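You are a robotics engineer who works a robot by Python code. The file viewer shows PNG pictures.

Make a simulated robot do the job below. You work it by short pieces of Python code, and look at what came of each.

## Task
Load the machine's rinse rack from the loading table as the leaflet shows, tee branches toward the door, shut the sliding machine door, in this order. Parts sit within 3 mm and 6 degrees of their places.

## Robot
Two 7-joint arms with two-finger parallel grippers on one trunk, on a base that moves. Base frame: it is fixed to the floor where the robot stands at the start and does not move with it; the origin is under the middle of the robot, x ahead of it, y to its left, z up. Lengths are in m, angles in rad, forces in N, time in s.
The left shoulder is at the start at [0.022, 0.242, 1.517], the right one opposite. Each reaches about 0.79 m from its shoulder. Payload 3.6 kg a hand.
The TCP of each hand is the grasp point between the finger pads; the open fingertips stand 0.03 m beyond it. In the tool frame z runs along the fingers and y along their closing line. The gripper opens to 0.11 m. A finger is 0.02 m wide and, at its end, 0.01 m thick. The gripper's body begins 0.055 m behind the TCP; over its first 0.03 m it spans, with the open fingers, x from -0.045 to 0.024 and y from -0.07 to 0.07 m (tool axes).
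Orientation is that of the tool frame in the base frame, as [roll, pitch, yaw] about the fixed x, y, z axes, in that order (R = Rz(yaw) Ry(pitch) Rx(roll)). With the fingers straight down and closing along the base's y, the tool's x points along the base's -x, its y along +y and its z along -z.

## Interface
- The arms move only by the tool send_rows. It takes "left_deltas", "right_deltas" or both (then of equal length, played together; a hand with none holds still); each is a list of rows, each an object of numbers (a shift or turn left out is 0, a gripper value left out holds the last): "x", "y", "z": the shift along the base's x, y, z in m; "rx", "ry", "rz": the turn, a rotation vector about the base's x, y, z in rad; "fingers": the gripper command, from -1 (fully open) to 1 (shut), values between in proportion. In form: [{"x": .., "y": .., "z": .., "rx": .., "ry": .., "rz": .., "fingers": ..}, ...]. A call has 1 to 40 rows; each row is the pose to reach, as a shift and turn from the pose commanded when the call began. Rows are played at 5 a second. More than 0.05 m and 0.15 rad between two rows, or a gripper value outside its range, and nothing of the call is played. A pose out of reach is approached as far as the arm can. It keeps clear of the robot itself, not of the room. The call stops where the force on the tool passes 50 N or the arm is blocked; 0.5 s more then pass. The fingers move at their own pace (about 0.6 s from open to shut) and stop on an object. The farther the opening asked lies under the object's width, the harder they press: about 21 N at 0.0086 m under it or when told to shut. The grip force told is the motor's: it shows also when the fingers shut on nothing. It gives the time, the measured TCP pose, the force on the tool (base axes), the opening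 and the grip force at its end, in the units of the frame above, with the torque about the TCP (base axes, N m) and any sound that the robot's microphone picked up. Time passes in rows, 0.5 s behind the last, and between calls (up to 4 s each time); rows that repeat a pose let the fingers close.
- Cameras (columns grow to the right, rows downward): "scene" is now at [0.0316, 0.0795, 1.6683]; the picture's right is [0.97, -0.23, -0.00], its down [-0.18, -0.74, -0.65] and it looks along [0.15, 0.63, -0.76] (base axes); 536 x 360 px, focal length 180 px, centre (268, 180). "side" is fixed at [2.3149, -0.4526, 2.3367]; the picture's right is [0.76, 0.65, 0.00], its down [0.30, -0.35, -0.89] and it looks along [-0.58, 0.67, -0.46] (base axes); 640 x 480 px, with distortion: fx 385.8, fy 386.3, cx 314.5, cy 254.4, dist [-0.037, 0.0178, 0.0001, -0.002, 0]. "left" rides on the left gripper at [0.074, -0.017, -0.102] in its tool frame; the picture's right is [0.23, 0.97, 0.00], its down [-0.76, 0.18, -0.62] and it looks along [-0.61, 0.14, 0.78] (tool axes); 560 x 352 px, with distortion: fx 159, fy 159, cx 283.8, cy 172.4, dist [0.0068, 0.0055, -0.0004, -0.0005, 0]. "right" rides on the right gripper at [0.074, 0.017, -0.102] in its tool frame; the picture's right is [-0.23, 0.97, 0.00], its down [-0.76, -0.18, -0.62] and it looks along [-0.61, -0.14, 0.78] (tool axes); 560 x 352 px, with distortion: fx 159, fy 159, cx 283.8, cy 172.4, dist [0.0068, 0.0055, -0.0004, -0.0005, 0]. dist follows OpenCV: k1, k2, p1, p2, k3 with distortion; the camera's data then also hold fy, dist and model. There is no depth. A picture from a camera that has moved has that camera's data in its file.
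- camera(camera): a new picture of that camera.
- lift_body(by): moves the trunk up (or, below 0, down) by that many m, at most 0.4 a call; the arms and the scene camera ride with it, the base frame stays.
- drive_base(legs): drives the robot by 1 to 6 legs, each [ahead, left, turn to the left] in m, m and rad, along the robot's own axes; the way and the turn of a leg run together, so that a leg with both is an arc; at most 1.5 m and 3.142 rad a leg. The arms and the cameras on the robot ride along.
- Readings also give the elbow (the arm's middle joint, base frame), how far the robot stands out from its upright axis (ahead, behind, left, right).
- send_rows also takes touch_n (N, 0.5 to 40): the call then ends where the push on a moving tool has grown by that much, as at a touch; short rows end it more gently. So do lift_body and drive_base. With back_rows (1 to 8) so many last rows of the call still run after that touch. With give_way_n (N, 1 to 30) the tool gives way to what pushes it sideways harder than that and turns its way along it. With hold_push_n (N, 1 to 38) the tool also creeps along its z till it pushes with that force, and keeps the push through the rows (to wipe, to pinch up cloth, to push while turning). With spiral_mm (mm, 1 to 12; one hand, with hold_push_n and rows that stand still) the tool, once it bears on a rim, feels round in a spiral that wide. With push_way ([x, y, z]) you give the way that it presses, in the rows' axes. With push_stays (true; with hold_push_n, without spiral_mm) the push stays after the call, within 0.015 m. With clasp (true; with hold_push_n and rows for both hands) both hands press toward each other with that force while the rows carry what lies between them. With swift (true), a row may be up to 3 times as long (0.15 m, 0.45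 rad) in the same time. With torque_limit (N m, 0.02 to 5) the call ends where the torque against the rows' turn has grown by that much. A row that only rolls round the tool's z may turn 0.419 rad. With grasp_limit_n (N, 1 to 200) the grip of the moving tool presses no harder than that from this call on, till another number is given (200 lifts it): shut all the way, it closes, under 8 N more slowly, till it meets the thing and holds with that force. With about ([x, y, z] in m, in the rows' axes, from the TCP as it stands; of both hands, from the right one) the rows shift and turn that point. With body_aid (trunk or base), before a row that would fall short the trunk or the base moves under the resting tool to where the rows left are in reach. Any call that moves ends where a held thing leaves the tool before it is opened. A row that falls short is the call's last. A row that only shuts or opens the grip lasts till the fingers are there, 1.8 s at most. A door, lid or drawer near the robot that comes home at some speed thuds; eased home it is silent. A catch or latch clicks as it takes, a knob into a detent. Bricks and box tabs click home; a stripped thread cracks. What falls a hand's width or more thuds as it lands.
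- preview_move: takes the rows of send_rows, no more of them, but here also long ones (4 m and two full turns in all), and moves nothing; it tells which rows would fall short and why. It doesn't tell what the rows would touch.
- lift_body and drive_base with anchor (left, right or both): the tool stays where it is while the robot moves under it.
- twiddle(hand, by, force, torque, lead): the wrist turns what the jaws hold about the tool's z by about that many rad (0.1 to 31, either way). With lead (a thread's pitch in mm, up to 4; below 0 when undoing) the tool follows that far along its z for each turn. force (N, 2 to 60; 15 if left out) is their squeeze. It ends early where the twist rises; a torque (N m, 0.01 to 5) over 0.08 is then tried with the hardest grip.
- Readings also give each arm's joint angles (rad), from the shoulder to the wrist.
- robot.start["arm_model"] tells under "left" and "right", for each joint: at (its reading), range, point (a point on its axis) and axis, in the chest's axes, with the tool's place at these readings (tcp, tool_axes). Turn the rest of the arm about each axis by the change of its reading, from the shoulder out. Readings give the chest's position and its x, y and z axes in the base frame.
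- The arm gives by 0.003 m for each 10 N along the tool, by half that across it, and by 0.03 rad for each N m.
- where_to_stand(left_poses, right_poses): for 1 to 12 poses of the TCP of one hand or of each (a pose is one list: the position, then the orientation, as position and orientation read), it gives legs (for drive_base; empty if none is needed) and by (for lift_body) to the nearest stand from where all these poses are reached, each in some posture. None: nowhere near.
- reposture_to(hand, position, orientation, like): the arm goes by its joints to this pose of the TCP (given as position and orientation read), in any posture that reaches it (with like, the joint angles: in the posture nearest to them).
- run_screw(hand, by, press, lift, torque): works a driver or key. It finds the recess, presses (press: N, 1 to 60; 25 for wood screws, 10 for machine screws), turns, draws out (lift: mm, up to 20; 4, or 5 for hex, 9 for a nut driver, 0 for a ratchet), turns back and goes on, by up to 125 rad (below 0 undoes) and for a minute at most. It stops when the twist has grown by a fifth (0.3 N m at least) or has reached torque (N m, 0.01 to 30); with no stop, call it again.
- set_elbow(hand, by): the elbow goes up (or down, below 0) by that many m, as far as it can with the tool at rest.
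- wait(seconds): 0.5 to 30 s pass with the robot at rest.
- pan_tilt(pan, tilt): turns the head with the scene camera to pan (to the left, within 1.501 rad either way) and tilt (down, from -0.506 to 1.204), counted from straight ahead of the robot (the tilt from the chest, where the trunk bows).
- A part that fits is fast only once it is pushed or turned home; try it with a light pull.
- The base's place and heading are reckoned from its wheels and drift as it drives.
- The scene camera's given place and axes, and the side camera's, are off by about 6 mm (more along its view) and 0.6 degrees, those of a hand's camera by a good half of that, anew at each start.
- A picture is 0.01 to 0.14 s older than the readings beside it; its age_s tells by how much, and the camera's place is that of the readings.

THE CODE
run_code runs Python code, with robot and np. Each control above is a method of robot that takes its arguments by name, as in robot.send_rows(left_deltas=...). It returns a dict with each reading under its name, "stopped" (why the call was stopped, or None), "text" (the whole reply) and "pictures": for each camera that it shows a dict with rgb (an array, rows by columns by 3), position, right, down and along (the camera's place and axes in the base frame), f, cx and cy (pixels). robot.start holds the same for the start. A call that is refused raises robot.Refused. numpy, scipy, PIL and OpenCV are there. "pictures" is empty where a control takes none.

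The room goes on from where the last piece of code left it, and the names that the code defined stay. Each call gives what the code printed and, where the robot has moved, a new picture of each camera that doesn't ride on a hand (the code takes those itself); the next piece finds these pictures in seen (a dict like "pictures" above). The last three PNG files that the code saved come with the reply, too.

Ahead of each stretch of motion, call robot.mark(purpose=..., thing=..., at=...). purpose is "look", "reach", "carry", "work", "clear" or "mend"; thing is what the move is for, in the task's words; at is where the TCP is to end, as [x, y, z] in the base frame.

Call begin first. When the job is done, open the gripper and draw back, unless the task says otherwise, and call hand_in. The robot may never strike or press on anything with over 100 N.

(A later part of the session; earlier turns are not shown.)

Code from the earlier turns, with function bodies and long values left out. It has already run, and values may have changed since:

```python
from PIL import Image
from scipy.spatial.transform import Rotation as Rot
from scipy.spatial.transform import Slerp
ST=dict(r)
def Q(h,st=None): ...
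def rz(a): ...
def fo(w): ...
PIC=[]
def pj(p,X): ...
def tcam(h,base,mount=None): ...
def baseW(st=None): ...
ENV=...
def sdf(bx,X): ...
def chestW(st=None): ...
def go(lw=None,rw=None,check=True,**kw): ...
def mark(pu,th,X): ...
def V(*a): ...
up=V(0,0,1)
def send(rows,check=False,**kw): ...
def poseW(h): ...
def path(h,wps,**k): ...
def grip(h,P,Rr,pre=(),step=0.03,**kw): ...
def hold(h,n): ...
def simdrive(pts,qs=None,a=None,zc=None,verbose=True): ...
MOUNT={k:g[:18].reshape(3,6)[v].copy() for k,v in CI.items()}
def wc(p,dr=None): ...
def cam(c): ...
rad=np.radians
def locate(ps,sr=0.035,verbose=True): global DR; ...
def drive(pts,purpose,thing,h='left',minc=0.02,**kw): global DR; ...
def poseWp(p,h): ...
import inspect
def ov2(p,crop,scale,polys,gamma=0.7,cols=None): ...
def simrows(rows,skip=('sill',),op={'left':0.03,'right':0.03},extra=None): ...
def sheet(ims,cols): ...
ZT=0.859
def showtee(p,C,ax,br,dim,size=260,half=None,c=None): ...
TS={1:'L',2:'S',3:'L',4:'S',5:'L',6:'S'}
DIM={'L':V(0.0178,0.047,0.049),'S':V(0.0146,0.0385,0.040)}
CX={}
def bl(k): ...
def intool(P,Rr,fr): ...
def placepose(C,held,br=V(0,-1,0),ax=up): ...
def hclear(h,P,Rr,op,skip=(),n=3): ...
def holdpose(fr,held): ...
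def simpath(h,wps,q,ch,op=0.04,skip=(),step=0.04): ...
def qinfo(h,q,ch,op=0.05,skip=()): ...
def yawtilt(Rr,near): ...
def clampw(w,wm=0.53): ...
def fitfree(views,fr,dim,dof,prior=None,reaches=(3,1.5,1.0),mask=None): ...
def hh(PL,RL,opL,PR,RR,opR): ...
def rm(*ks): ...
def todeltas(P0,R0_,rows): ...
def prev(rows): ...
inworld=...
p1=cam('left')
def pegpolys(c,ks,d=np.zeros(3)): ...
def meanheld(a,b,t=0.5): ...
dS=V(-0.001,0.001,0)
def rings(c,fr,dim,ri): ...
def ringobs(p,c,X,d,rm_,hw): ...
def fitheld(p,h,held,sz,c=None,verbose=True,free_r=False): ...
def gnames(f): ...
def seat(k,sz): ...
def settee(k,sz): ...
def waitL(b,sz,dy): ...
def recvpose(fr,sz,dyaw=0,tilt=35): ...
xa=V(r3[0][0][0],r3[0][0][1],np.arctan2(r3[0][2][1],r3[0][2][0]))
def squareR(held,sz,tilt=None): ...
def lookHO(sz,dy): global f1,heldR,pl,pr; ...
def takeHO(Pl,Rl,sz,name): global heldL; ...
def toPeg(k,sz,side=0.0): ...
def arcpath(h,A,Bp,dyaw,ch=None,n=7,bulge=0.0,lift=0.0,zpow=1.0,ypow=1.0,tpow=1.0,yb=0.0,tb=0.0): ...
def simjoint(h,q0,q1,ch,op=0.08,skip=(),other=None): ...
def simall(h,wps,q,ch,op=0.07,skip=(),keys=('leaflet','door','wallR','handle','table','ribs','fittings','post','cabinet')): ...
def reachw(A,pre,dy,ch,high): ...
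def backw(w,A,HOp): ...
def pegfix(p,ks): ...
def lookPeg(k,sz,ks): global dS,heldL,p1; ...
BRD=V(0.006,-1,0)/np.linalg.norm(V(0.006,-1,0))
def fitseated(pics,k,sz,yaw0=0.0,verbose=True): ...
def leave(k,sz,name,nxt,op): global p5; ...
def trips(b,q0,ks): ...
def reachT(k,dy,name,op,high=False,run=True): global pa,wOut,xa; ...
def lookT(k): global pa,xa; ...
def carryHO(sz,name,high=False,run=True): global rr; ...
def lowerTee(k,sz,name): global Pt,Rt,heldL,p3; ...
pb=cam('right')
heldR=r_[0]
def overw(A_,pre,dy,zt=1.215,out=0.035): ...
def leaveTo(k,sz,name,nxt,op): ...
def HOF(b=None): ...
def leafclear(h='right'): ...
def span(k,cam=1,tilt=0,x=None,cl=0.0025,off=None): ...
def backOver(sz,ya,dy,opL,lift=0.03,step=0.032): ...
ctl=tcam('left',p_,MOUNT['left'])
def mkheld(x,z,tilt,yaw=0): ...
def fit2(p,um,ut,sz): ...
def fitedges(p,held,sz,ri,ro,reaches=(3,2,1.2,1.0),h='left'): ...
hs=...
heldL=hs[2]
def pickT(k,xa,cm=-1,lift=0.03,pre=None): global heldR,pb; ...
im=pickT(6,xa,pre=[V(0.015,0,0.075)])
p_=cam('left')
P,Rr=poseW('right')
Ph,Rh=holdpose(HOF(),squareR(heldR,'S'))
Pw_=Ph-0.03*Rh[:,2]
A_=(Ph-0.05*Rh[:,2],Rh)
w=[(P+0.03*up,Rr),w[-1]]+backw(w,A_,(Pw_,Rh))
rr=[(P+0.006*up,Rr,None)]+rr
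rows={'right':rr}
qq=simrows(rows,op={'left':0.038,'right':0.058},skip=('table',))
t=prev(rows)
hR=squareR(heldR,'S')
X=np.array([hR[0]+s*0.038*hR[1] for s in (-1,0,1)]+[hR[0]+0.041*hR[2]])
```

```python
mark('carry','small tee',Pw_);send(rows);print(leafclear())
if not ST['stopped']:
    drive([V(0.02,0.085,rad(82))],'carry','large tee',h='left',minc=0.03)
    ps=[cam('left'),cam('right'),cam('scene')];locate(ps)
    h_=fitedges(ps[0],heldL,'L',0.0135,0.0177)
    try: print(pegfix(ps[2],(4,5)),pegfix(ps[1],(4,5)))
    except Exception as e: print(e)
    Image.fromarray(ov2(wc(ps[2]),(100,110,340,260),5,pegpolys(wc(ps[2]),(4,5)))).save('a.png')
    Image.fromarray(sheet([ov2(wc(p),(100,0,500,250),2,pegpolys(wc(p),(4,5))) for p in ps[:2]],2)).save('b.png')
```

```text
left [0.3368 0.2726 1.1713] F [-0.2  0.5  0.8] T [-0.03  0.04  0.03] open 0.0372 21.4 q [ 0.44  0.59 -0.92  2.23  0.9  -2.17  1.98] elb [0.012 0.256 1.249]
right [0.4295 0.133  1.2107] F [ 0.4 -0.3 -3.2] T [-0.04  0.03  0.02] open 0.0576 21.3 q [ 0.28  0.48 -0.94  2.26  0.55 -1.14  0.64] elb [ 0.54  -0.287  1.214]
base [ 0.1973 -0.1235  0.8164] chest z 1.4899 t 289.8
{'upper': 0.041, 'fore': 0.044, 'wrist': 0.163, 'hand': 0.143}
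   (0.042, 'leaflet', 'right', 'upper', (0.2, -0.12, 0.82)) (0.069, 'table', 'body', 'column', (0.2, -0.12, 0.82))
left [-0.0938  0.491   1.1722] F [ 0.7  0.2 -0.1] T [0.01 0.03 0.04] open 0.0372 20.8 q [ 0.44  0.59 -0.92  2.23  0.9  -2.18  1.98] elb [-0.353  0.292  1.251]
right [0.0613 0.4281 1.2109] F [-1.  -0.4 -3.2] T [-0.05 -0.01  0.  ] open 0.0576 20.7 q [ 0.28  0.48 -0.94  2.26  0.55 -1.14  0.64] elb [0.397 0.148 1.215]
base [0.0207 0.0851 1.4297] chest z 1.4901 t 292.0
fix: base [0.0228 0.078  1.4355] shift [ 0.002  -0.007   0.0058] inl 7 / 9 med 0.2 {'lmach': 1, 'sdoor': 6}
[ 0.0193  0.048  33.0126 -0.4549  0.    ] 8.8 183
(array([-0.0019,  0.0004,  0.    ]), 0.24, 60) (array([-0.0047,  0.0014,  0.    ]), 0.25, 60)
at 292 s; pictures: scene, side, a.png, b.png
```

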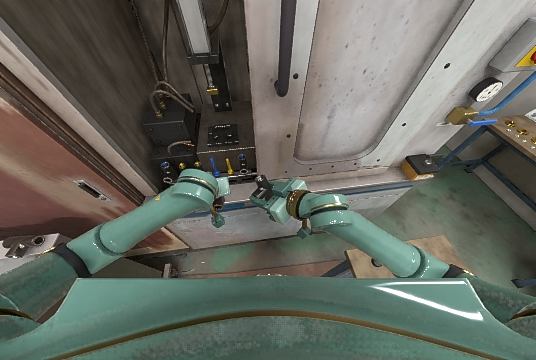

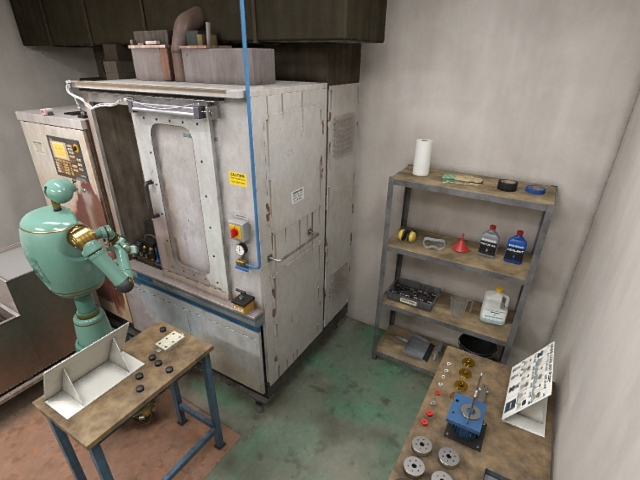

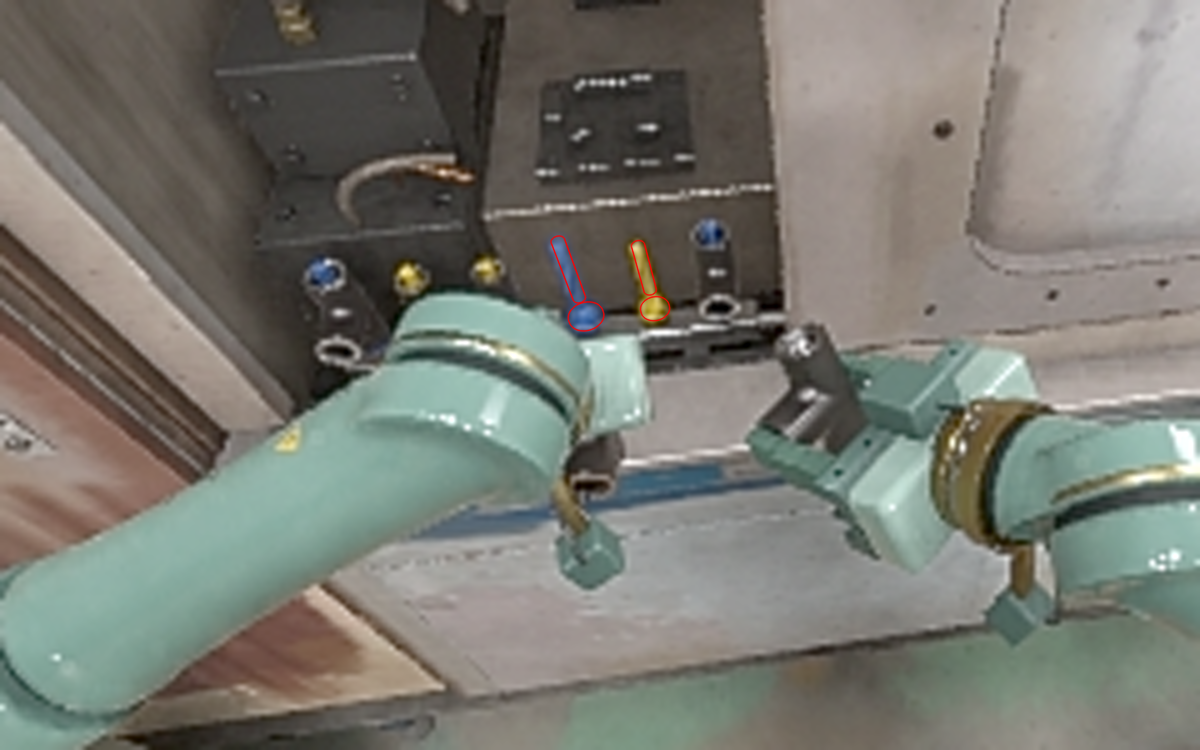

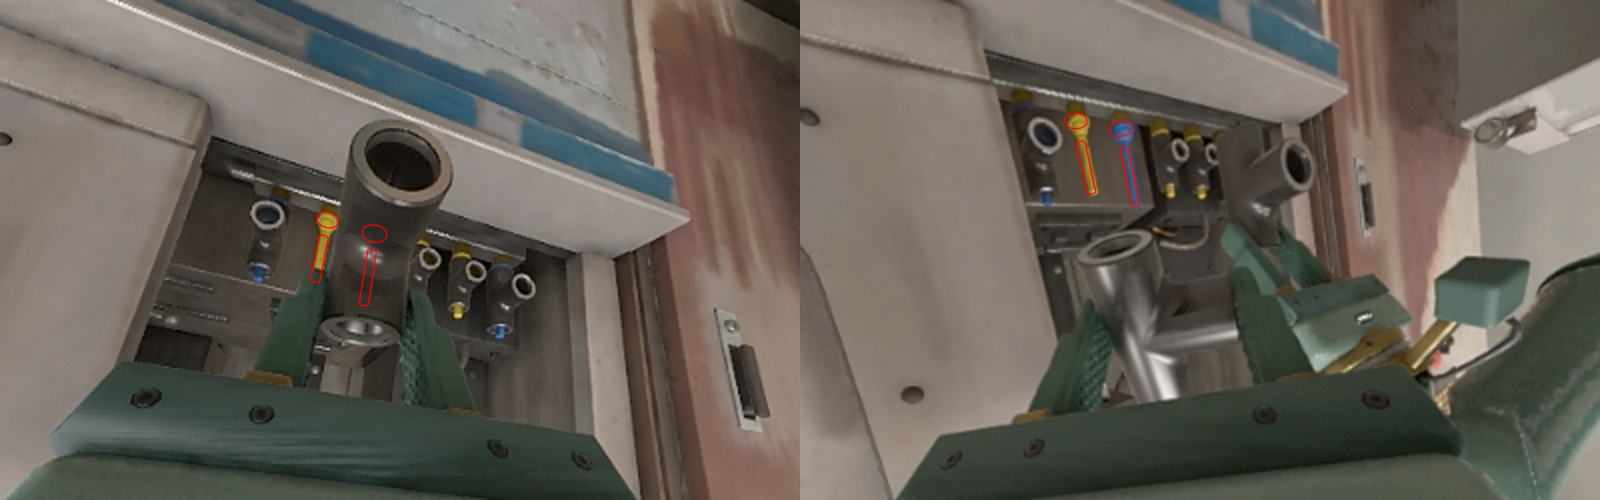

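```python
heldL=meanheld(heldL,h_);Pt,Rt,wl=toPeg(4,'L');wl=[(P_+V(-0.002,0,0),R_) for P_,R_ in wl]
print(simpath('left',wl+[(Pt,Rt)],Q('left'),chestW(),0.038,skip=('peg4',))[1])
mark('carry','large tee',Pt);go(lw=wl,step=0.035)
lookPeg(4,'L',(4,5));fitedges(p1,heldL,'L',0.0135,0.0177)
```

```text
n 11 err 0.0001 mg 0.28 J4 |J6|min 0.91 dq 0.23 [(0.023, 'R3', 'hand')] [(0.19, 'post', 'fore')] q [ 0.85  0.3  -0.97  0.75  0.74 -0.91  0.91] sw 57
left [-0.1498  0.7313  1.149 ] F [ 0.2 -0.1  0.3] T [-0.02 -0.02  0.  ] open 0.0372 21.5 q [ 0.87  0.46 -0.87  1.2   0.9  -1.36  1.09] elb [-0.303  0.38   1.314]
right [0.06   0.4223 1.2129] F [-0.3 -0.3 -2.6] T [-0.01 -0.02  0.  ] open 0.0576 21.0 q [ 0.28  0.48 -0.94  2.27  0.55 -1.15  0.64] elb [0.398 0.146 1.21 ]
base [0.0231 0.0779 1.4355] chest z 1.4895 t 294.2
held [ 0.0199 -0.0001  0.0487] tilt 34.4 yaw -0.3 lean 0.012 rm 0.0154 ring 41 0.0042 res 0.22
pegs (array([-0.0013, -0.0006,  0.    ]), 0.21, 43)
[-0.0047 -0.0001  0.1135] (array([-0.0108,  0.0196,  0.9997]), array([ 0.0063, -0.9998,  0.0197]))
[ 0.0194  0.0486 33.243  -0.1625 -0.0001] 7.6 205
at 294 s; pictures: scene, side, a.png
```

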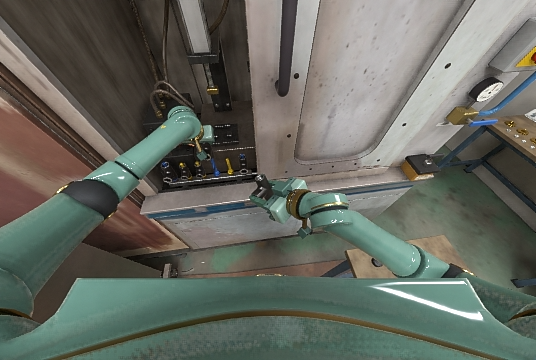

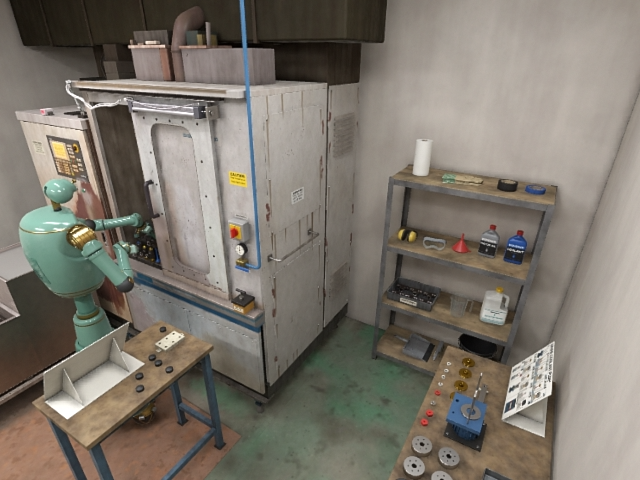

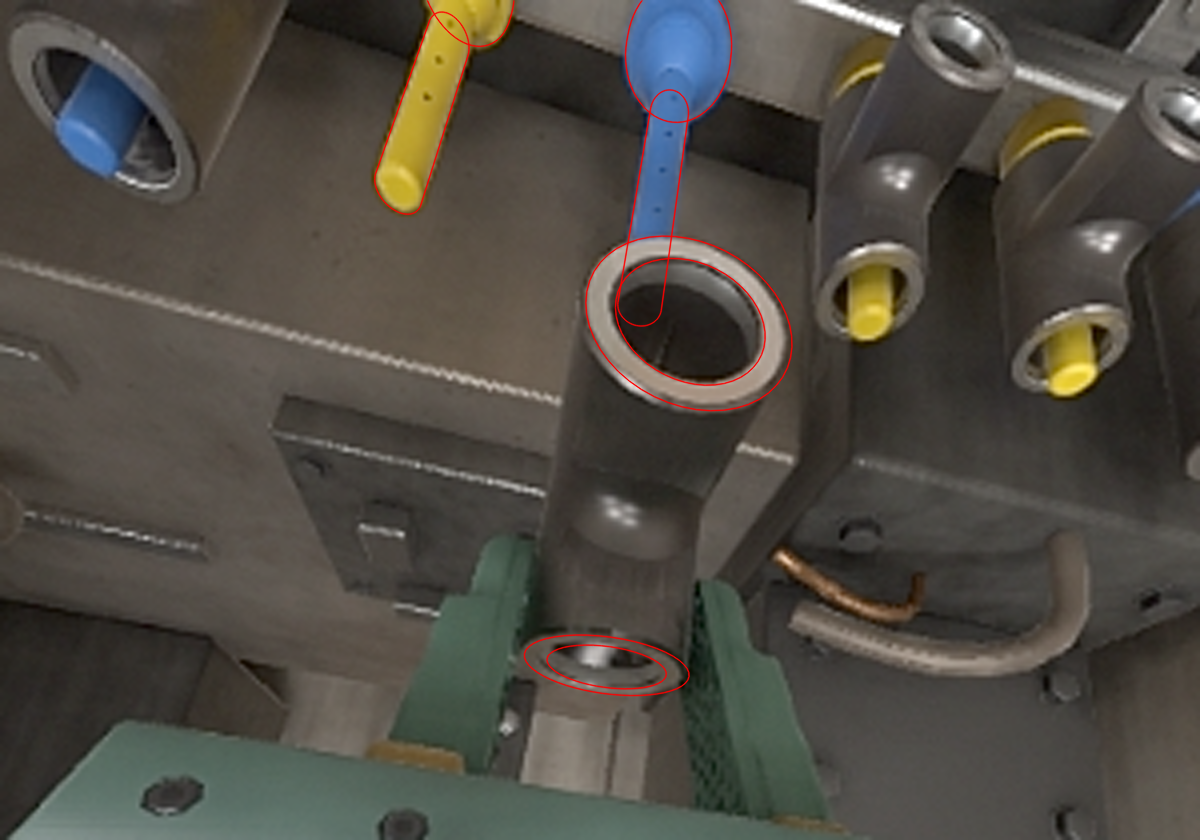

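```python
import inspect
print(poseW('left'), poseW('right'), baseW())
```

```text
(array([-0.149 ,  0.7312,  1.149 ]), array([[ 0.0033, -1.    ,  0.0005],
       [-0.8391, -0.0025,  0.544 ],
       [-0.544 , -0.0022, -0.8391]])) (array([0.06  , 0.4223, 1.2129]), array([[ 0.3397, -0.743 , -0.5767],
       [-0.3741, -0.6693,  0.6419],
       [-0.8629, -0.0023, -0.5054]])) [0.0231 0.0779 1.4355]
at 294 s; pictures: none, as the robot has not moved
```

```python
lowerTee(4,'L','large tee')
```

```text
left [-0.1436  0.7317  1.0581] F [ 0.5 -0.7  0.5] T [-0.07  0.   -0.03] open 0.0372 21.1 q [ 0.82  0.34 -0.93  0.89  0.71 -1.02  0.98] elb [-0.266  0.374  1.291]
right [0.06   0.4224 1.2128] F [ 0.4 -0.3 -3.7] T [-0.01 -0.02 -0.03] open 0.0576 20.8 q [ 0.28  0.48 -0.94  2.27  0.55 -1.15  0.64] elb [0.398 0.146 1.21 ]
base [0.0231 0.0779 1.4355] chest z 1.4895 t 296.5
STOPPED: stopped in row 6 (left hand): the force on the tool changed by as much as was asked; the commanded pose now lies on the row's line, as far along as the tool got
left [-0.1431  0.7294  1.0353] F [-0.5 -2.5 -0.2] T [-0.15  0.07  0.06] open 0.0372 21.1 q [ 0.82  0.3  -0.94  0.78  0.68 -0.93  0.95] elb [-0.252  0.373  1.291]
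right [0.061  0.422  1.2146] F [ 0.3  0.2 -3.4] T [-0.07  0.    0.05] open 0.0576 21.4 q [ 0.28  0.48 -0.94  2.27  0.56 -1.16  0.64] elb [0.395 0.148 1.216]
base [0.0231 0.0779 1.4355] chest z 1.4897 t 298.6
NOTE ["stopped in row 6 (left hand): the force on the tool changed by as much as was asked; the commanded pose now lies on the row's line, as far along as the tool got"]
held [ 0.0206 -0.0007  0.0469] tilt 35.5 yaw 0.2 lean 0.027 rm 0.0153 ring 37 0.0042 res 0.26
[ 0.002  -0.0028  0.0009] (array([-0.0171,  0.0266,  0.9995]), array([ 0.0007, -0.9996,  0.0267])) hand [ 0.0011 -0.0008 -0.0007]
at 299 s; pictures: scene, side, a.png
```

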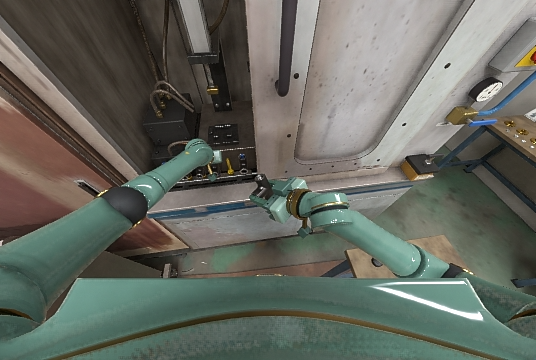

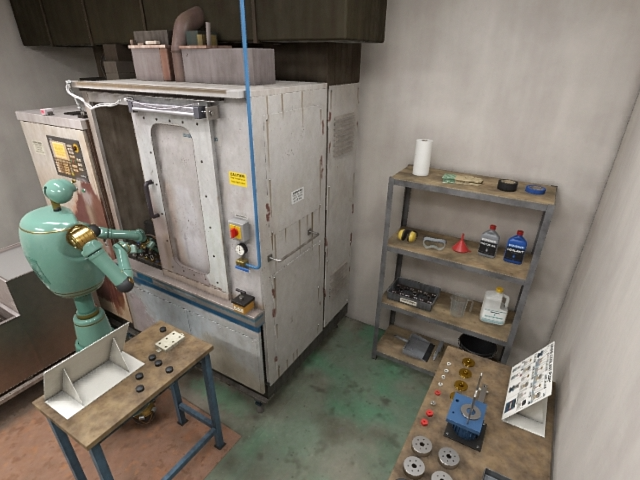

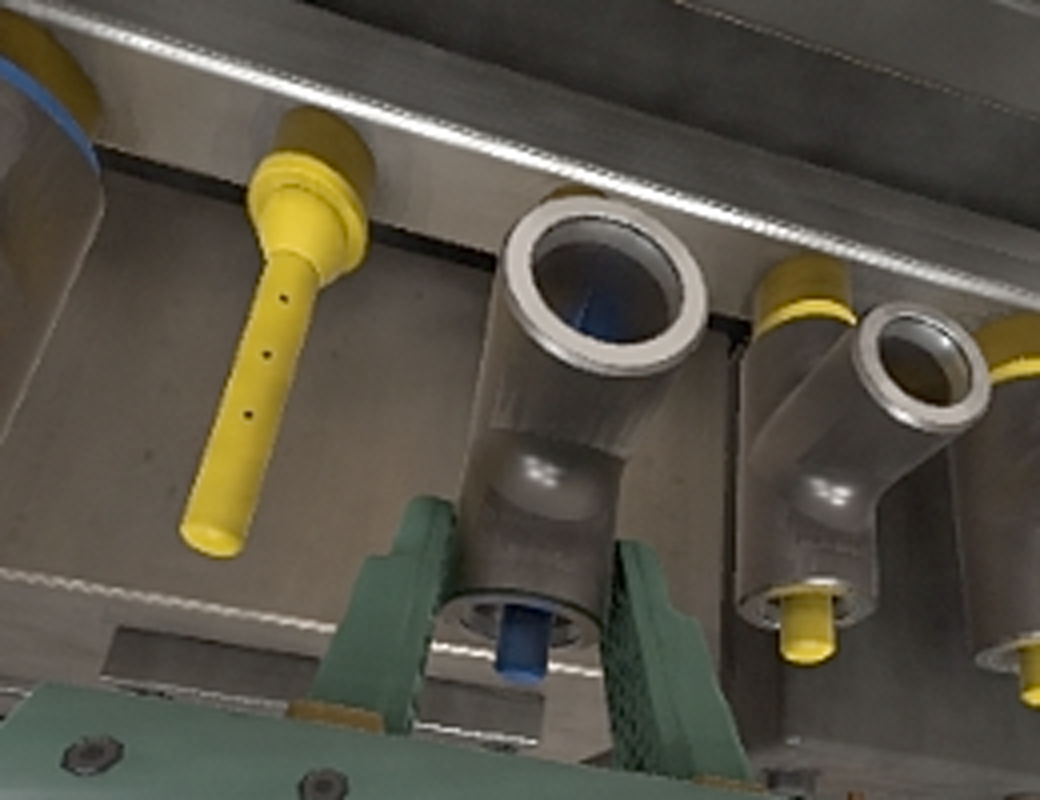

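```python
print(heldR)
Pr,Rr=poseW('right'); print(inworld(Pr,Rr,heldR)); print(HOF(baseW()))
```

```text
(array([-0.0029, -0.0134,  0.0162]), array([-1.    ,  0.0081, -0.003 ]), array([0.0081, 1.    , 0.0016]))
(array([0.0607, 0.4425, 1.209 ]), array([-0.3432,  0.3652,  0.8654]), array([-0.7422, -0.6701, -0.0116]))
(array([0.0453, 0.4634, 1.19  ]), array([-0.3362,  0.3701,  0.866 ]), array([-0.7403, -0.6723,  0.    ]))
at 299 s; pictures: none, as the robot has not moved
```

```python
fr=inworld(Pr,Rr,heldR)
Pl,Rl=recvpose(fr,'S',0); nxt=(Pl-0.06*Rl[:,2],Rl)
P,R_=poseW('left');ya=yawtilt(R_,1.5)[0];bk=rz(ya)@V(-1,0,0);sl=Slerp([0,1],Rot.from_matrix(np.array([R_,nxt[1]])));a=P+0.10*bk+V(0.01,0,0.085)
print(Pl,nxt[0],a)
rl=[(P,R_,fo(2*DIM['L'][0]+0.016))]+path('left',[(P-0.045*R_[:,2],R_),(a,R_),(V(0.5*a[0]+0.5*nxt[0][0]-0.03,0.52,1.15),sl(0.45).as_matrix(),fo(0.048)),nxt+(fo(0.048),),(Pl,Rl)],step=0.04)
q=simrows({'left':rl},op={'left':0.05,'right':0.08},skip=('table','R4','R4b','peg4'));print(q,len(rl))
print(prev({'left':rl}))
```

```text
[0.0397 0.4505 1.2434] [-0.0027  0.4454  1.2856] [-0.1331  0.6296  1.1196]
pair 0.022 [(0.018, 'R3', 'left', 'hand', 0), (0.023, 'R3b', 'left', 'hand', 0), (0.027, 'peg3', 'left', 'hand', 0), (0.027, 'peg5', 'left', 'hand', 0), (0.051, 'pedestal', 'left', 'hand', 0)]
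{'left': array([ 0.6541,  0.6013, -0.8778,  2.1306,  1.4853, -1.397 ,  0.9997]), 'right': array([ 0.284,  0.476, -0.935,  2.269,  0.559, -1.157,  0.644])} 16
every row is in reach
at 299 s; pictures: scene, side
```

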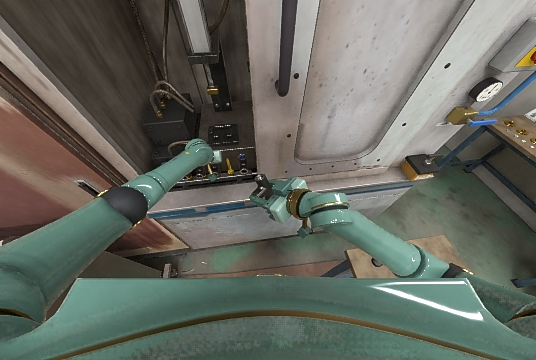

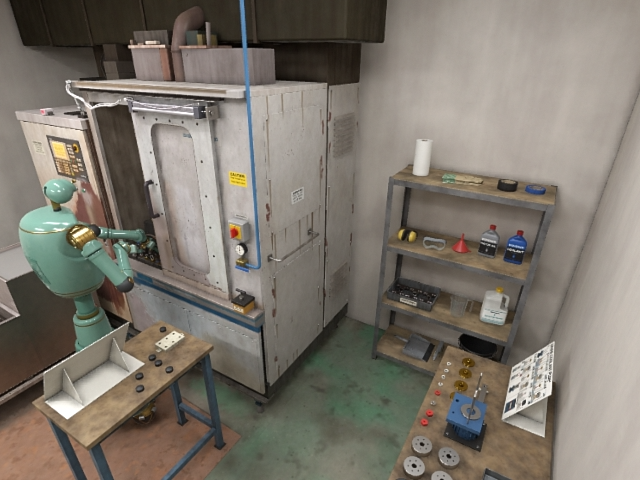

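```python
leaveTo(4,'L','large tee',nxt,0.048)
Pl,Rl=lookHO('S',0)
```

```text
pair 0.026 [(0.018, 'R3', 'left', 'hand', 0), (0.023, 'R3b', 'left', 'hand', 0), (0.027, 'peg3', 'left', 'hand', 0), (0.027, 'peg5', 'left', 'hand', 0), (0.051, 'pedestal', 'left', 'hand', 0)]
left [-0.0031  0.4451  1.2853] F [0.6 0.2 0.2] T [-0.01 -0.01  0.01] open 0.0482 0.0 q [ 0.72  0.77 -0.83  2.25  1.64 -1.4   1.03] elb [-0.392  0.331  1.315]
right [0.0609 0.4223 1.2145] F [ 0.2 -0.3 -2.5] T [-0.06 -0.02 -0.02] open 0.0576 20.4 q [ 0.29  0.48 -0.94  2.27  0.56 -1.16  0.65] elb [0.397 0.145 1.214]
base [0.0231 0.0779 1.4355] chest z 1.488 t 302.7
in right (array([-0.001 ,  0.    , -0.0014,  0.    ,  0.0064,  0.    ,  0.    ,  0.    ,  0.    ]), 0.29, 137)
left sees (array([-0.0009,  0.0026,  0.002 ,  0.    ,  0.    ,  0.    ,  0.    ,  0.    ,  0.    ]), 0.2, 80)
[0.0389 0.4493 1.2423] [(0.012, 'f2', 'g2')] [(0.136, 'door', 'motor'), (0.147, 'handle', 'motor'), (0.169, 'wallR', 'motor')]
at 303 s; pictures: scene, side, a.png
```

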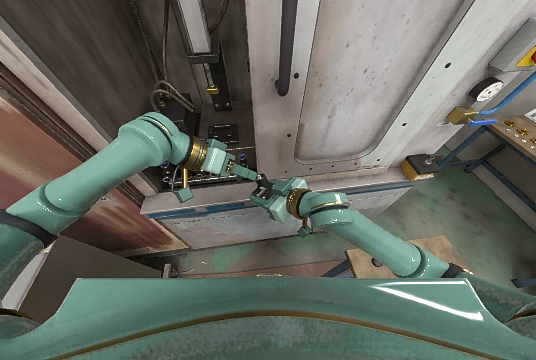

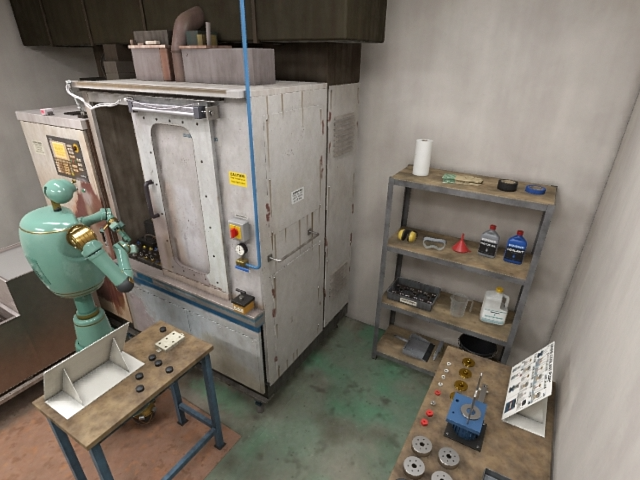

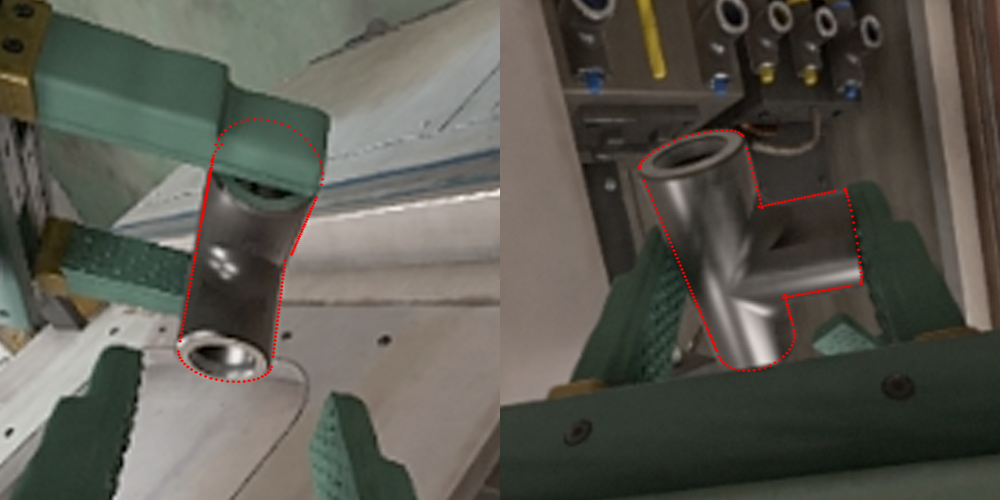

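```python
takeHO(Pl,Rl,'S','small tee')
Pt,Rt,wl=toPeg(5,'S');print(Pt,wl[0][0],wl[1][0],poseW('left')[0])
Pr,Rr=poseW('right')
rr=[(Pr,Rr,fo(0.076))]+path('right',[(Pr-0.055*Rr[:,2],Rr)],step=0.03)
rl=hold('left',3)+path('left',wl,step=0.04)
simrows({'left':rl,'right':rr},op={'left':0.032,'right':0.076},skip=('table',));print(prev({'left':rl,'right':rr}),len(rl),len(rr))
```

```text
left [0.0395 0.4498 1.2415] F [ 0.6 -0.5  1.1] T [0.01 0.1  0.11] open 0.0313 21.0 q [ 0.68  0.62 -0.91  2.13  1.5  -1.36  1.  ] elb [-0.351  0.334  1.288]
right [0.0603 0.4227 1.2141] F [-1.4  0.1 -4.9] T [-0.13 -0.17 -0.1 ] open 0.0576 21.1 q [ 0.29  0.48 -0.94  2.27  0.56 -1.16  0.65] elb [0.398 0.145 1.212]
base [0.0231 0.0779 1.4355] chest z 1.488 t 305.2
(array([0.0143, 0.0008, 0.038 ]), array([-0.5723,  0.0011, -0.82  ]), array([ 0.82  , -0.0008, -0.5723]))
[-0.0752  0.7335  1.0132] [-0.0752  0.6435  1.1257] [-0.0752  0.7335  1.1137] [0.0398 0.4493 1.2416]
pair 0.015 [(0.057, 'R6', 'left', 'hand', 13), (0.057, 'peg6', 'left', 'hand', 13), (0.058, 'R4', 'left', 'hand', 13), (0.058, 'peg4', 'left', 'hand', 13), (0.062, 'peg5', 'left', 'hand', 13)]
every row is in reach 14 4
at 305 s; pictures: scene, side
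```

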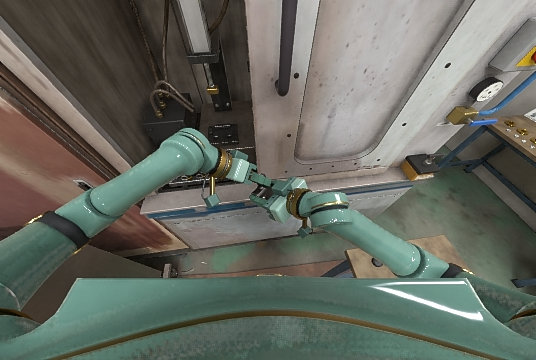

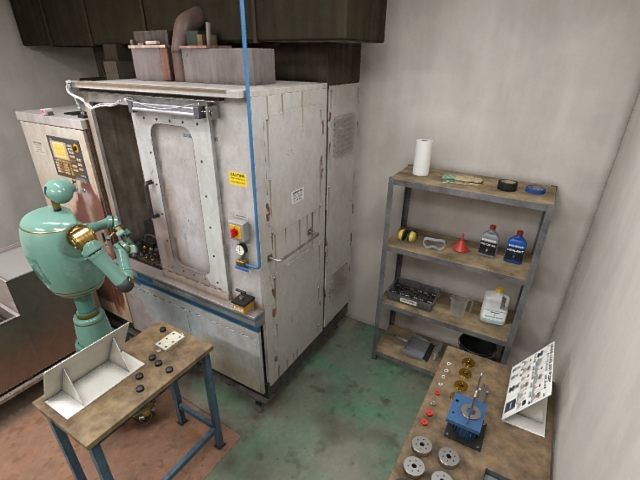

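```python
mark('carry','small tee',wl[1][0]);send({'left':rl,'right':rr},check=True)
lookPeg(5,'S',(5,))
```

```text
left [-0.0766  0.7319  1.1137] F [-1.   0.2  0.1] T [-0.02  0.   -0.05] open 0.0313 20.5 q [ 0.88  0.26 -0.92  0.99  0.71 -1.23  1.14] elb [-0.237  0.387  1.305]
right [0.0909 0.3839 1.2423] F [ 0.5 -0.2  0. ] T [-0.03  0.02  0.01] open 0.0755 0.1 q [ 0.23  0.6  -0.88  2.47  0.61 -1.24  0.7 ] elb [0.428 0.123 1.229]
base [0.0231 0.0778 1.4355] chest z 1.4903 t 308.9
held [0.0149 0.0001 0.0371] tilt 35.5 yaw -0.9 lean -0.0 rm 0.0127 ring 41 0.004 res 0.23
pegs (array([-0.0011,  0.0005,  0.    ]), 0.09, 24)
[-0.0002 -0.0016  0.1007] (array([-0.0015,  0.0041,  1.    ]), array([ 0.0084, -1.    ,  0.0041]))
at 309 s; pictures: scene, side, a.png
```

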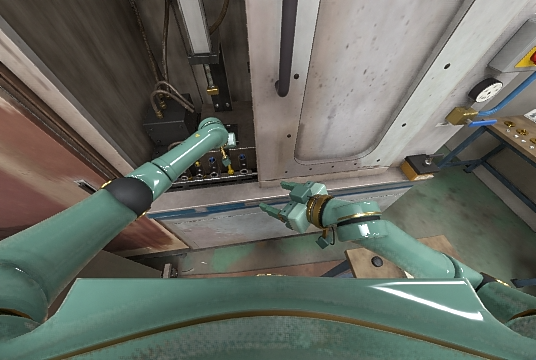

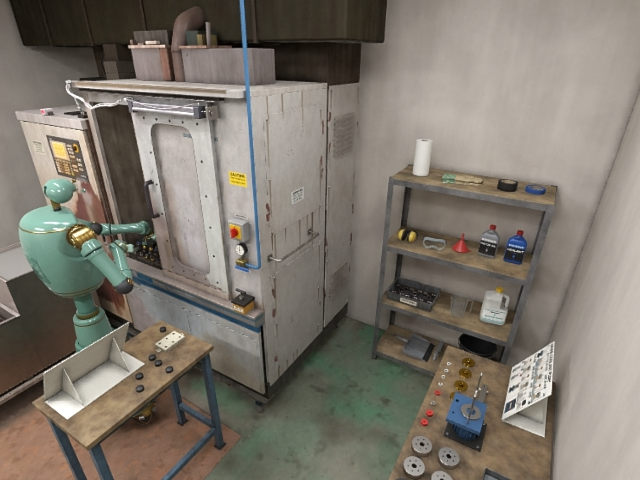

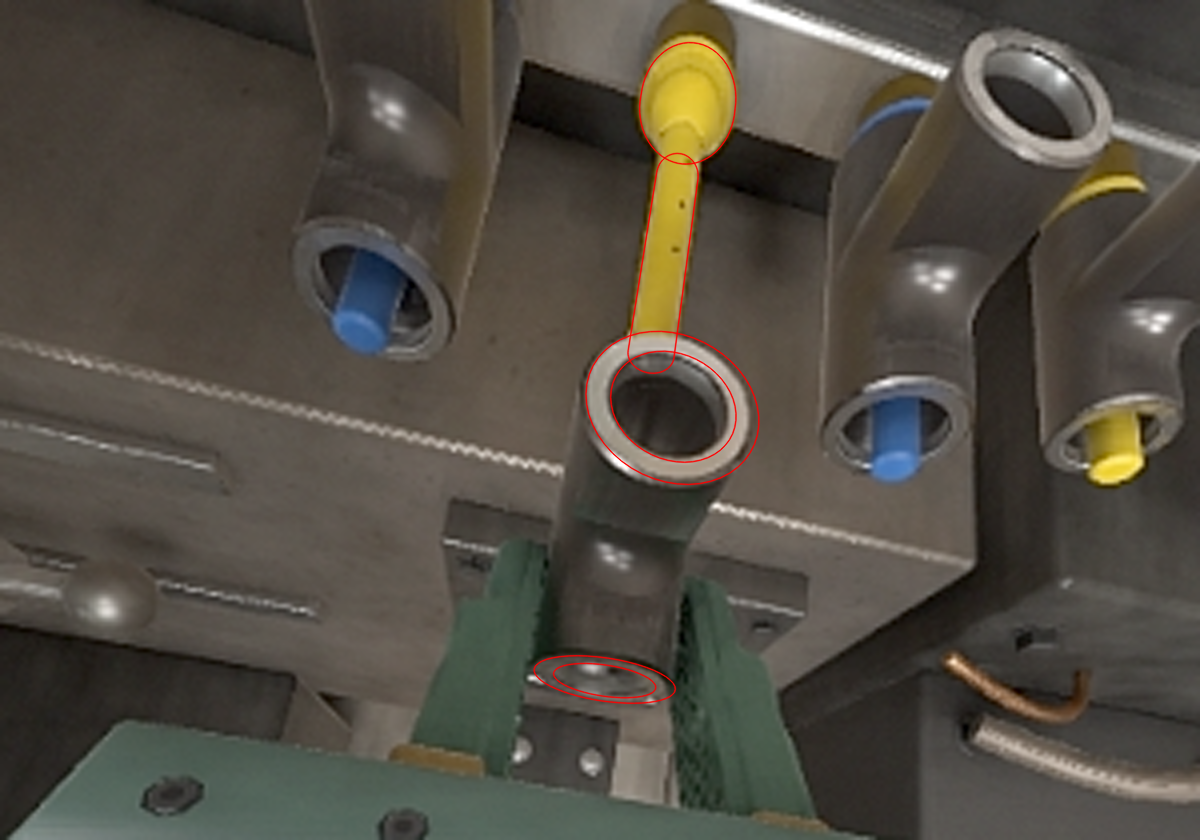

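```python
Pt,Rt=placepose(seat(5,'S')+dS,heldL,BRD)
cl=hclear('left',Pt,Rt,0.047,('peg5',));print(cl)
if cl[0][0]>0.006: lowerTee(5,'S','small tee')
```

```text
[(0.011, 'R4', 'g1'), (0.012, 'R4b', 'g1'), (0.012, 'R6', 'g2')]
left [-0.0765  0.7341  1.0339] F [ 0.2  0.6 -0.9] T [0.01 0.04 0.02] open 0.0313 21.5 q [ 0.89  0.11 -0.98  0.58  0.58 -0.86  1.01] elb [-0.192  0.382  1.302]
right [0.0912 0.3842 1.2422] F [ 0.1  0.1 -0.8] T [0.01 0.01 0.02] open 0.0755 0.1 q [ 0.23  0.6  -0.88  2.47  0.61 -1.24  0.7 ] elb [0.428 0.123 1.229]
base [0.0231 0.0779 1.4355] chest z 1.4903 t 311.2
STOPPED: stopped in row 6 (left hand): the force on the tool changed by as much as was asked; the commanded pose now lies on the row's line, as far along as the tool got
left [-0.0771  0.7329  1.0148] F [-0.6 -0.4  0.2] T [-0.04  0.06  0.  ] open 0.0313 21.2 q [ 0.93  0.03 -1.05  0.35  0.63 -0.7   0.92] elb [-0.167  0.385  1.31 ]
right [0.0907 0.3846 1.2435] F [-0.8  0.5  0. ] T [-0.03  0.01 -0.02] open 0.0755 0.1 q [ 0.23  0.6  -0.88  2.47  0.62 -1.25  0.71] elb [0.428 0.127 1.227]
base [0.0231 0.0779 1.4355] chest z 1.4897 t 313.0
NOTE ["stopped in row 6 (left hand): the force on the tool changed by as much as was asked; the commanded pose now lies on the row's line, as far along as the tool got"]
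held [0.0162 0.0002 0.0362] tilt 37.9 yaw -0.7 lean -0.0 rm 0.0127 ring 41 0.004 res 0.31
[-0.0006 -0.0025  0.002 ] (array([0.0009, 0.0489, 0.9988]), array([ 0.0093, -0.9988,  0.0489])) hand [ 0.0001 -0.0007  0.0018]
at 313 s; pictures: scene, side, a.png
```

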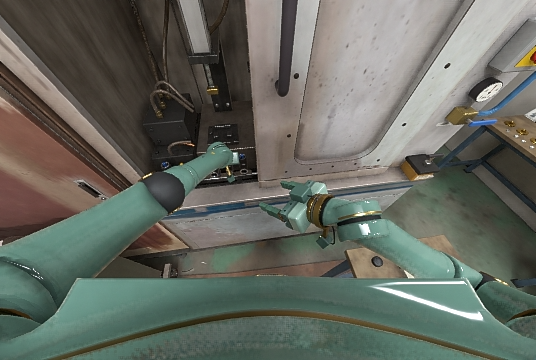

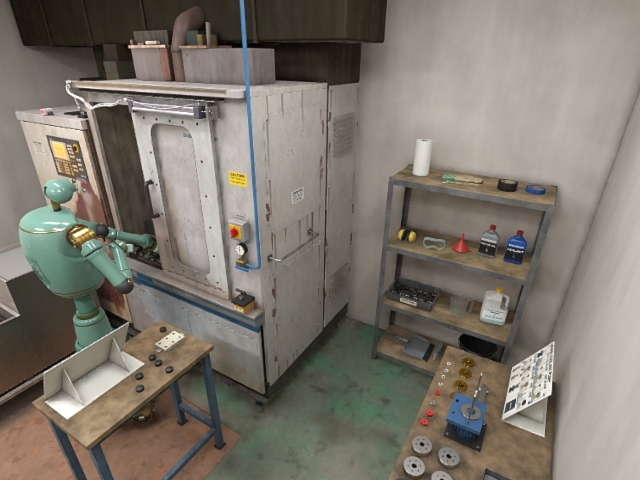

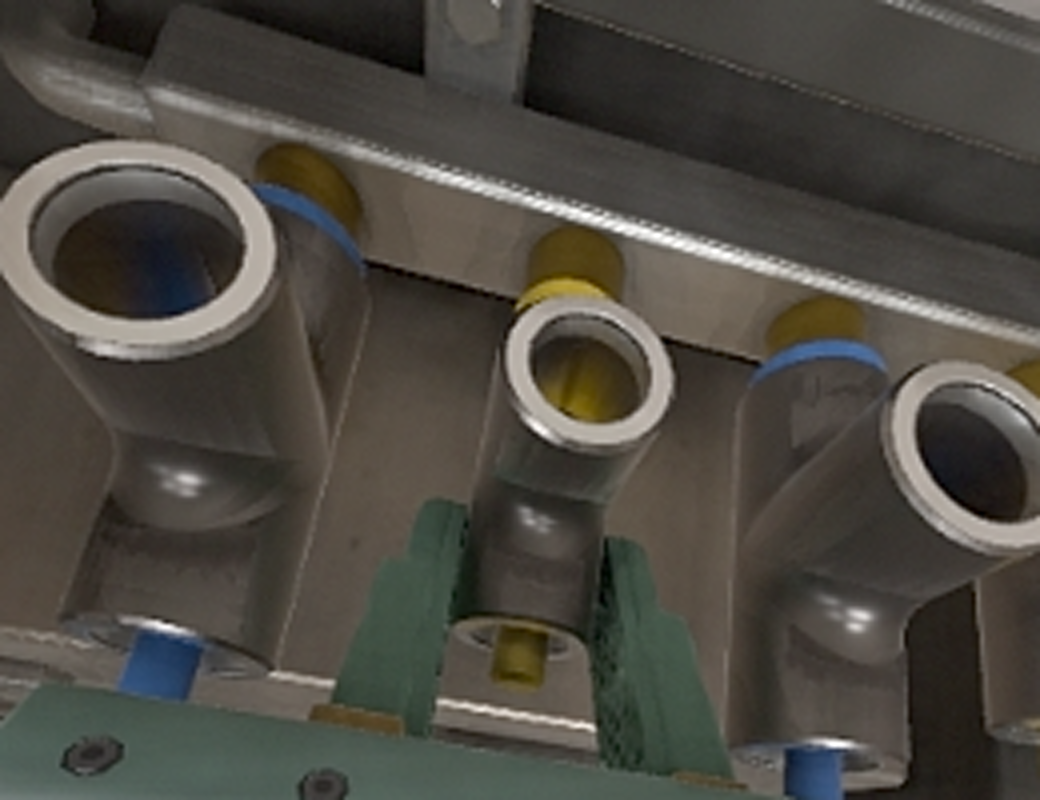

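```python
print(ENV['leaflet'])
Lc=V(0.53,-0.2,1.0);nrm=V(-0.89,0,0.45);sc=[]
for i,p in enumerate(PIC):
    if p['name']=='side' or 'DR' not in p: continue
    c=wc(p);v=np.array(c['position'])-Lc;d=np.linalg.norm(v);uv,z=pj(c,np.array([Lc,Lc+V(0,0.05,0),Lc+V(0.022,0,0.045)]))[:2]
    H_,W_=p['rgb'].shape[:2]
    if (np.array(c['along'])@-v)>0 and 40<uv[0,0]<W_-40 and 30<uv[0,1]<H_-30 and v@nrm>0:
        a_=uv[1]-uv[0];b_=uv[2]-uv[0];sc.append((abs(a_[0]*b_[1]-a_[1]*b_[0]),i,p['name'],round(d,2)))
sc.sort(reverse=True);print(sc[:8])
ims=[Image.fromarray(PIC[i]['rgb']).resize((PIC[i]['rgb'].shape[1]*3//2,PIC[i]['rgb'].shape[0]*3//2)) for _,i,_,_ in sc[:4]]
Image.fromarray(sheet([np.array(i) for i in ims],2)).save('a.png')
```

```text
(array([-0.003, -0.41 ,  0.   ]), array([0.006, 0.016, 0.312]), array([[ 0.8706,  0.    ,  0.492 ],
       [ 0.    ,  1.    ,  0.    ],
       [-0.492 ,  0.    ,  0.8706]]), array([0.44 , 0.   , 0.858]))
[(np.float64(1647.7145673551931), 55, 'right', np.float64(0.3)), (np.float64(1630.769521263079), 37, 'right', np.float64(0.3)), (np.float64(1391.28982297121), 62, 'right', np.float64(0.31)), (np.float64(665.2885412762182), 4, 'right', np.float64(0.32)), (np.float64(651.5178100270912), 9, 'right', np.float64(0.32)), (np.float64(545.0231261304475), 0, 'left', np.float64(0.47)), (np.float64(457.6351728164824), 1, 'right', np.float64(0.4)), (np.float64(388.27874326370795), 35, 'scene', np.float64(0.86))]
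at 313 s; pictures: a.png
```

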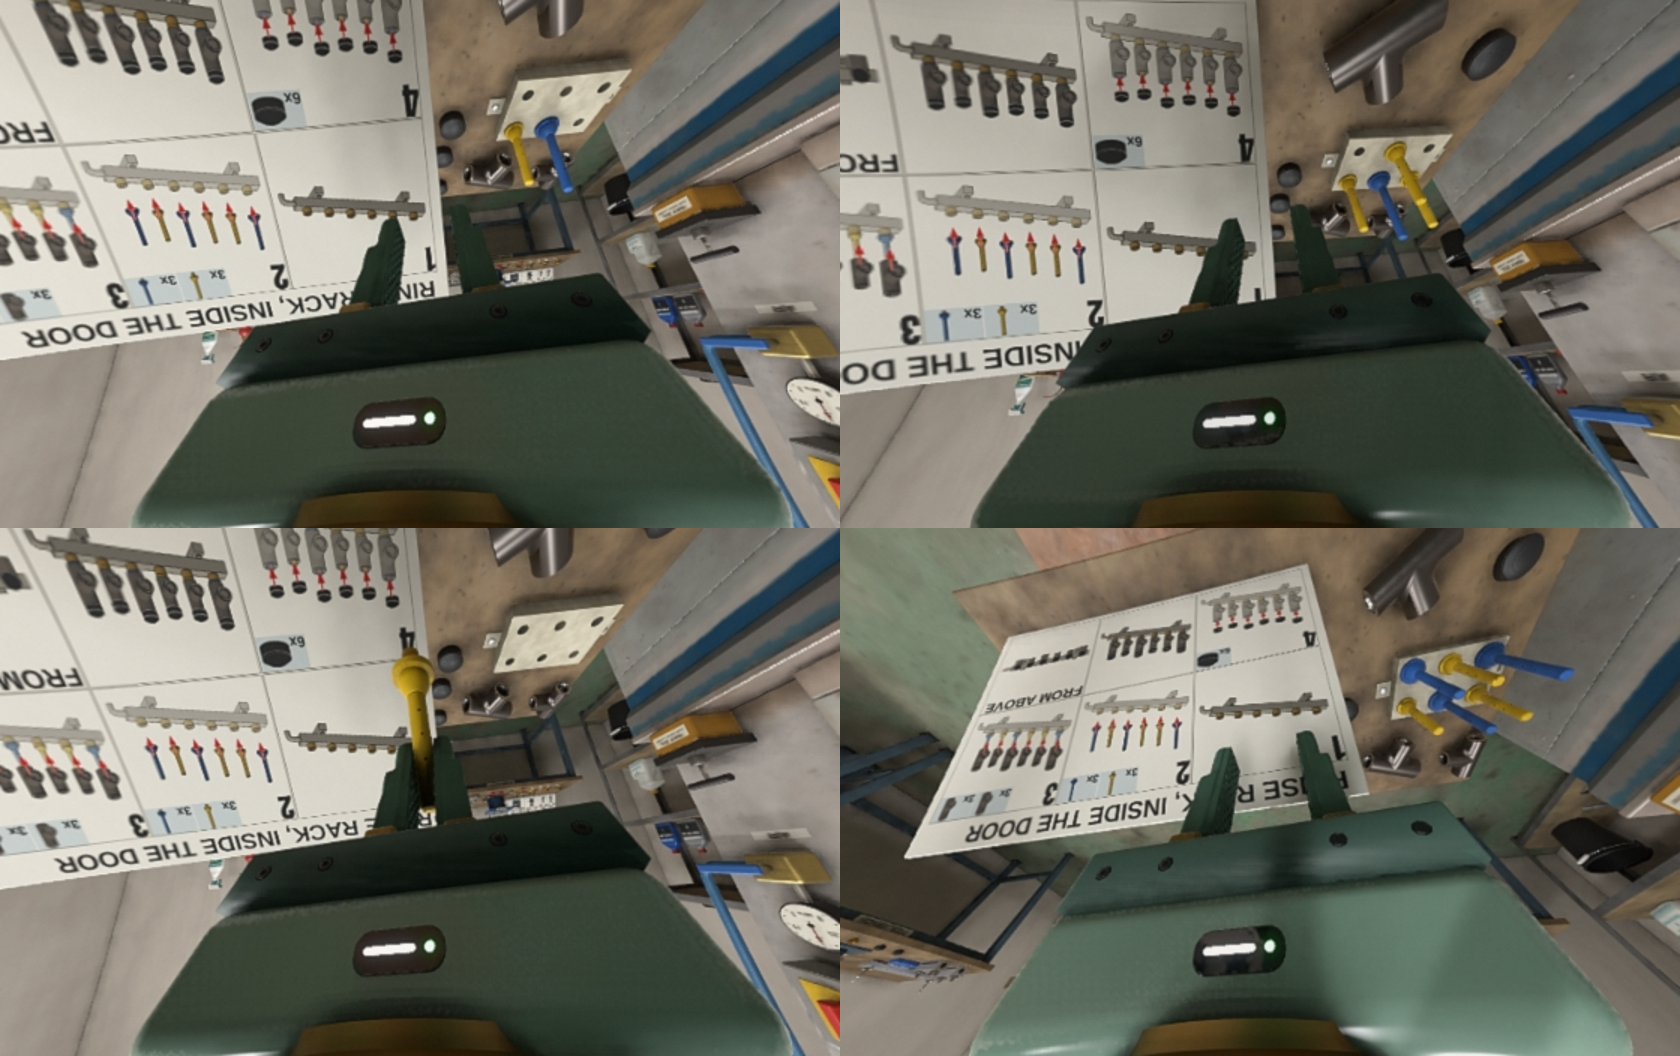

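```python
im=Image.fromarray(PIC[37]['rgb']).crop((20,0,290,125)).rotate(180).resize((1620,750),Image.LANCZOS);im.save('a.png')
# caps on the table, close views
ims=[]
for k in range(1,7):
    X=V(*CX[k][:2],ZT+0.008);best=[]
    for i,p in enumerate(PIC):
        if p['name'] not in('left','right') or 'DR' not in p: continue
        c=wc(p);v=X-np.array(c['position']);uv=pj(c,X[None])[0][0]
        if np.array(c['along'])@v>0.5*np.linalg.norm(v) and 25<uv[0]<535 and 20<uv[1]<170: best.append((np.linalg.norm(v),i,uv))
    best.sort(key=lambda x:x[0])
    for d,i,uv in best[:2]:
        r_=int(159*0.035/d)+6;ims.append(np.array(Image.fromarray(PIC[i]['rgb']).crop((int(uv[0])-r_,int(uv[1])-r_,int(uv[0])+r_,int(uv[1])+r_)).resize((300,300),Image.LANCZOS)));print(k,i,round(d,2))
Image.fromarray((255*(sheet(ims,6)/255.)**0.7).astype(np.uint8)).save('b.png')
```

```text
1 7 0.27
1 110 0.33
2 58 0.2
2 60 0.23
3 116 0.2
3 58 0.25
4 119 0.16
4 111 0.16
5 119 0.15
5 116 0.2
6 135 0.15
6 130 0.15
at 313 s; pictures: a.png, b.png
```

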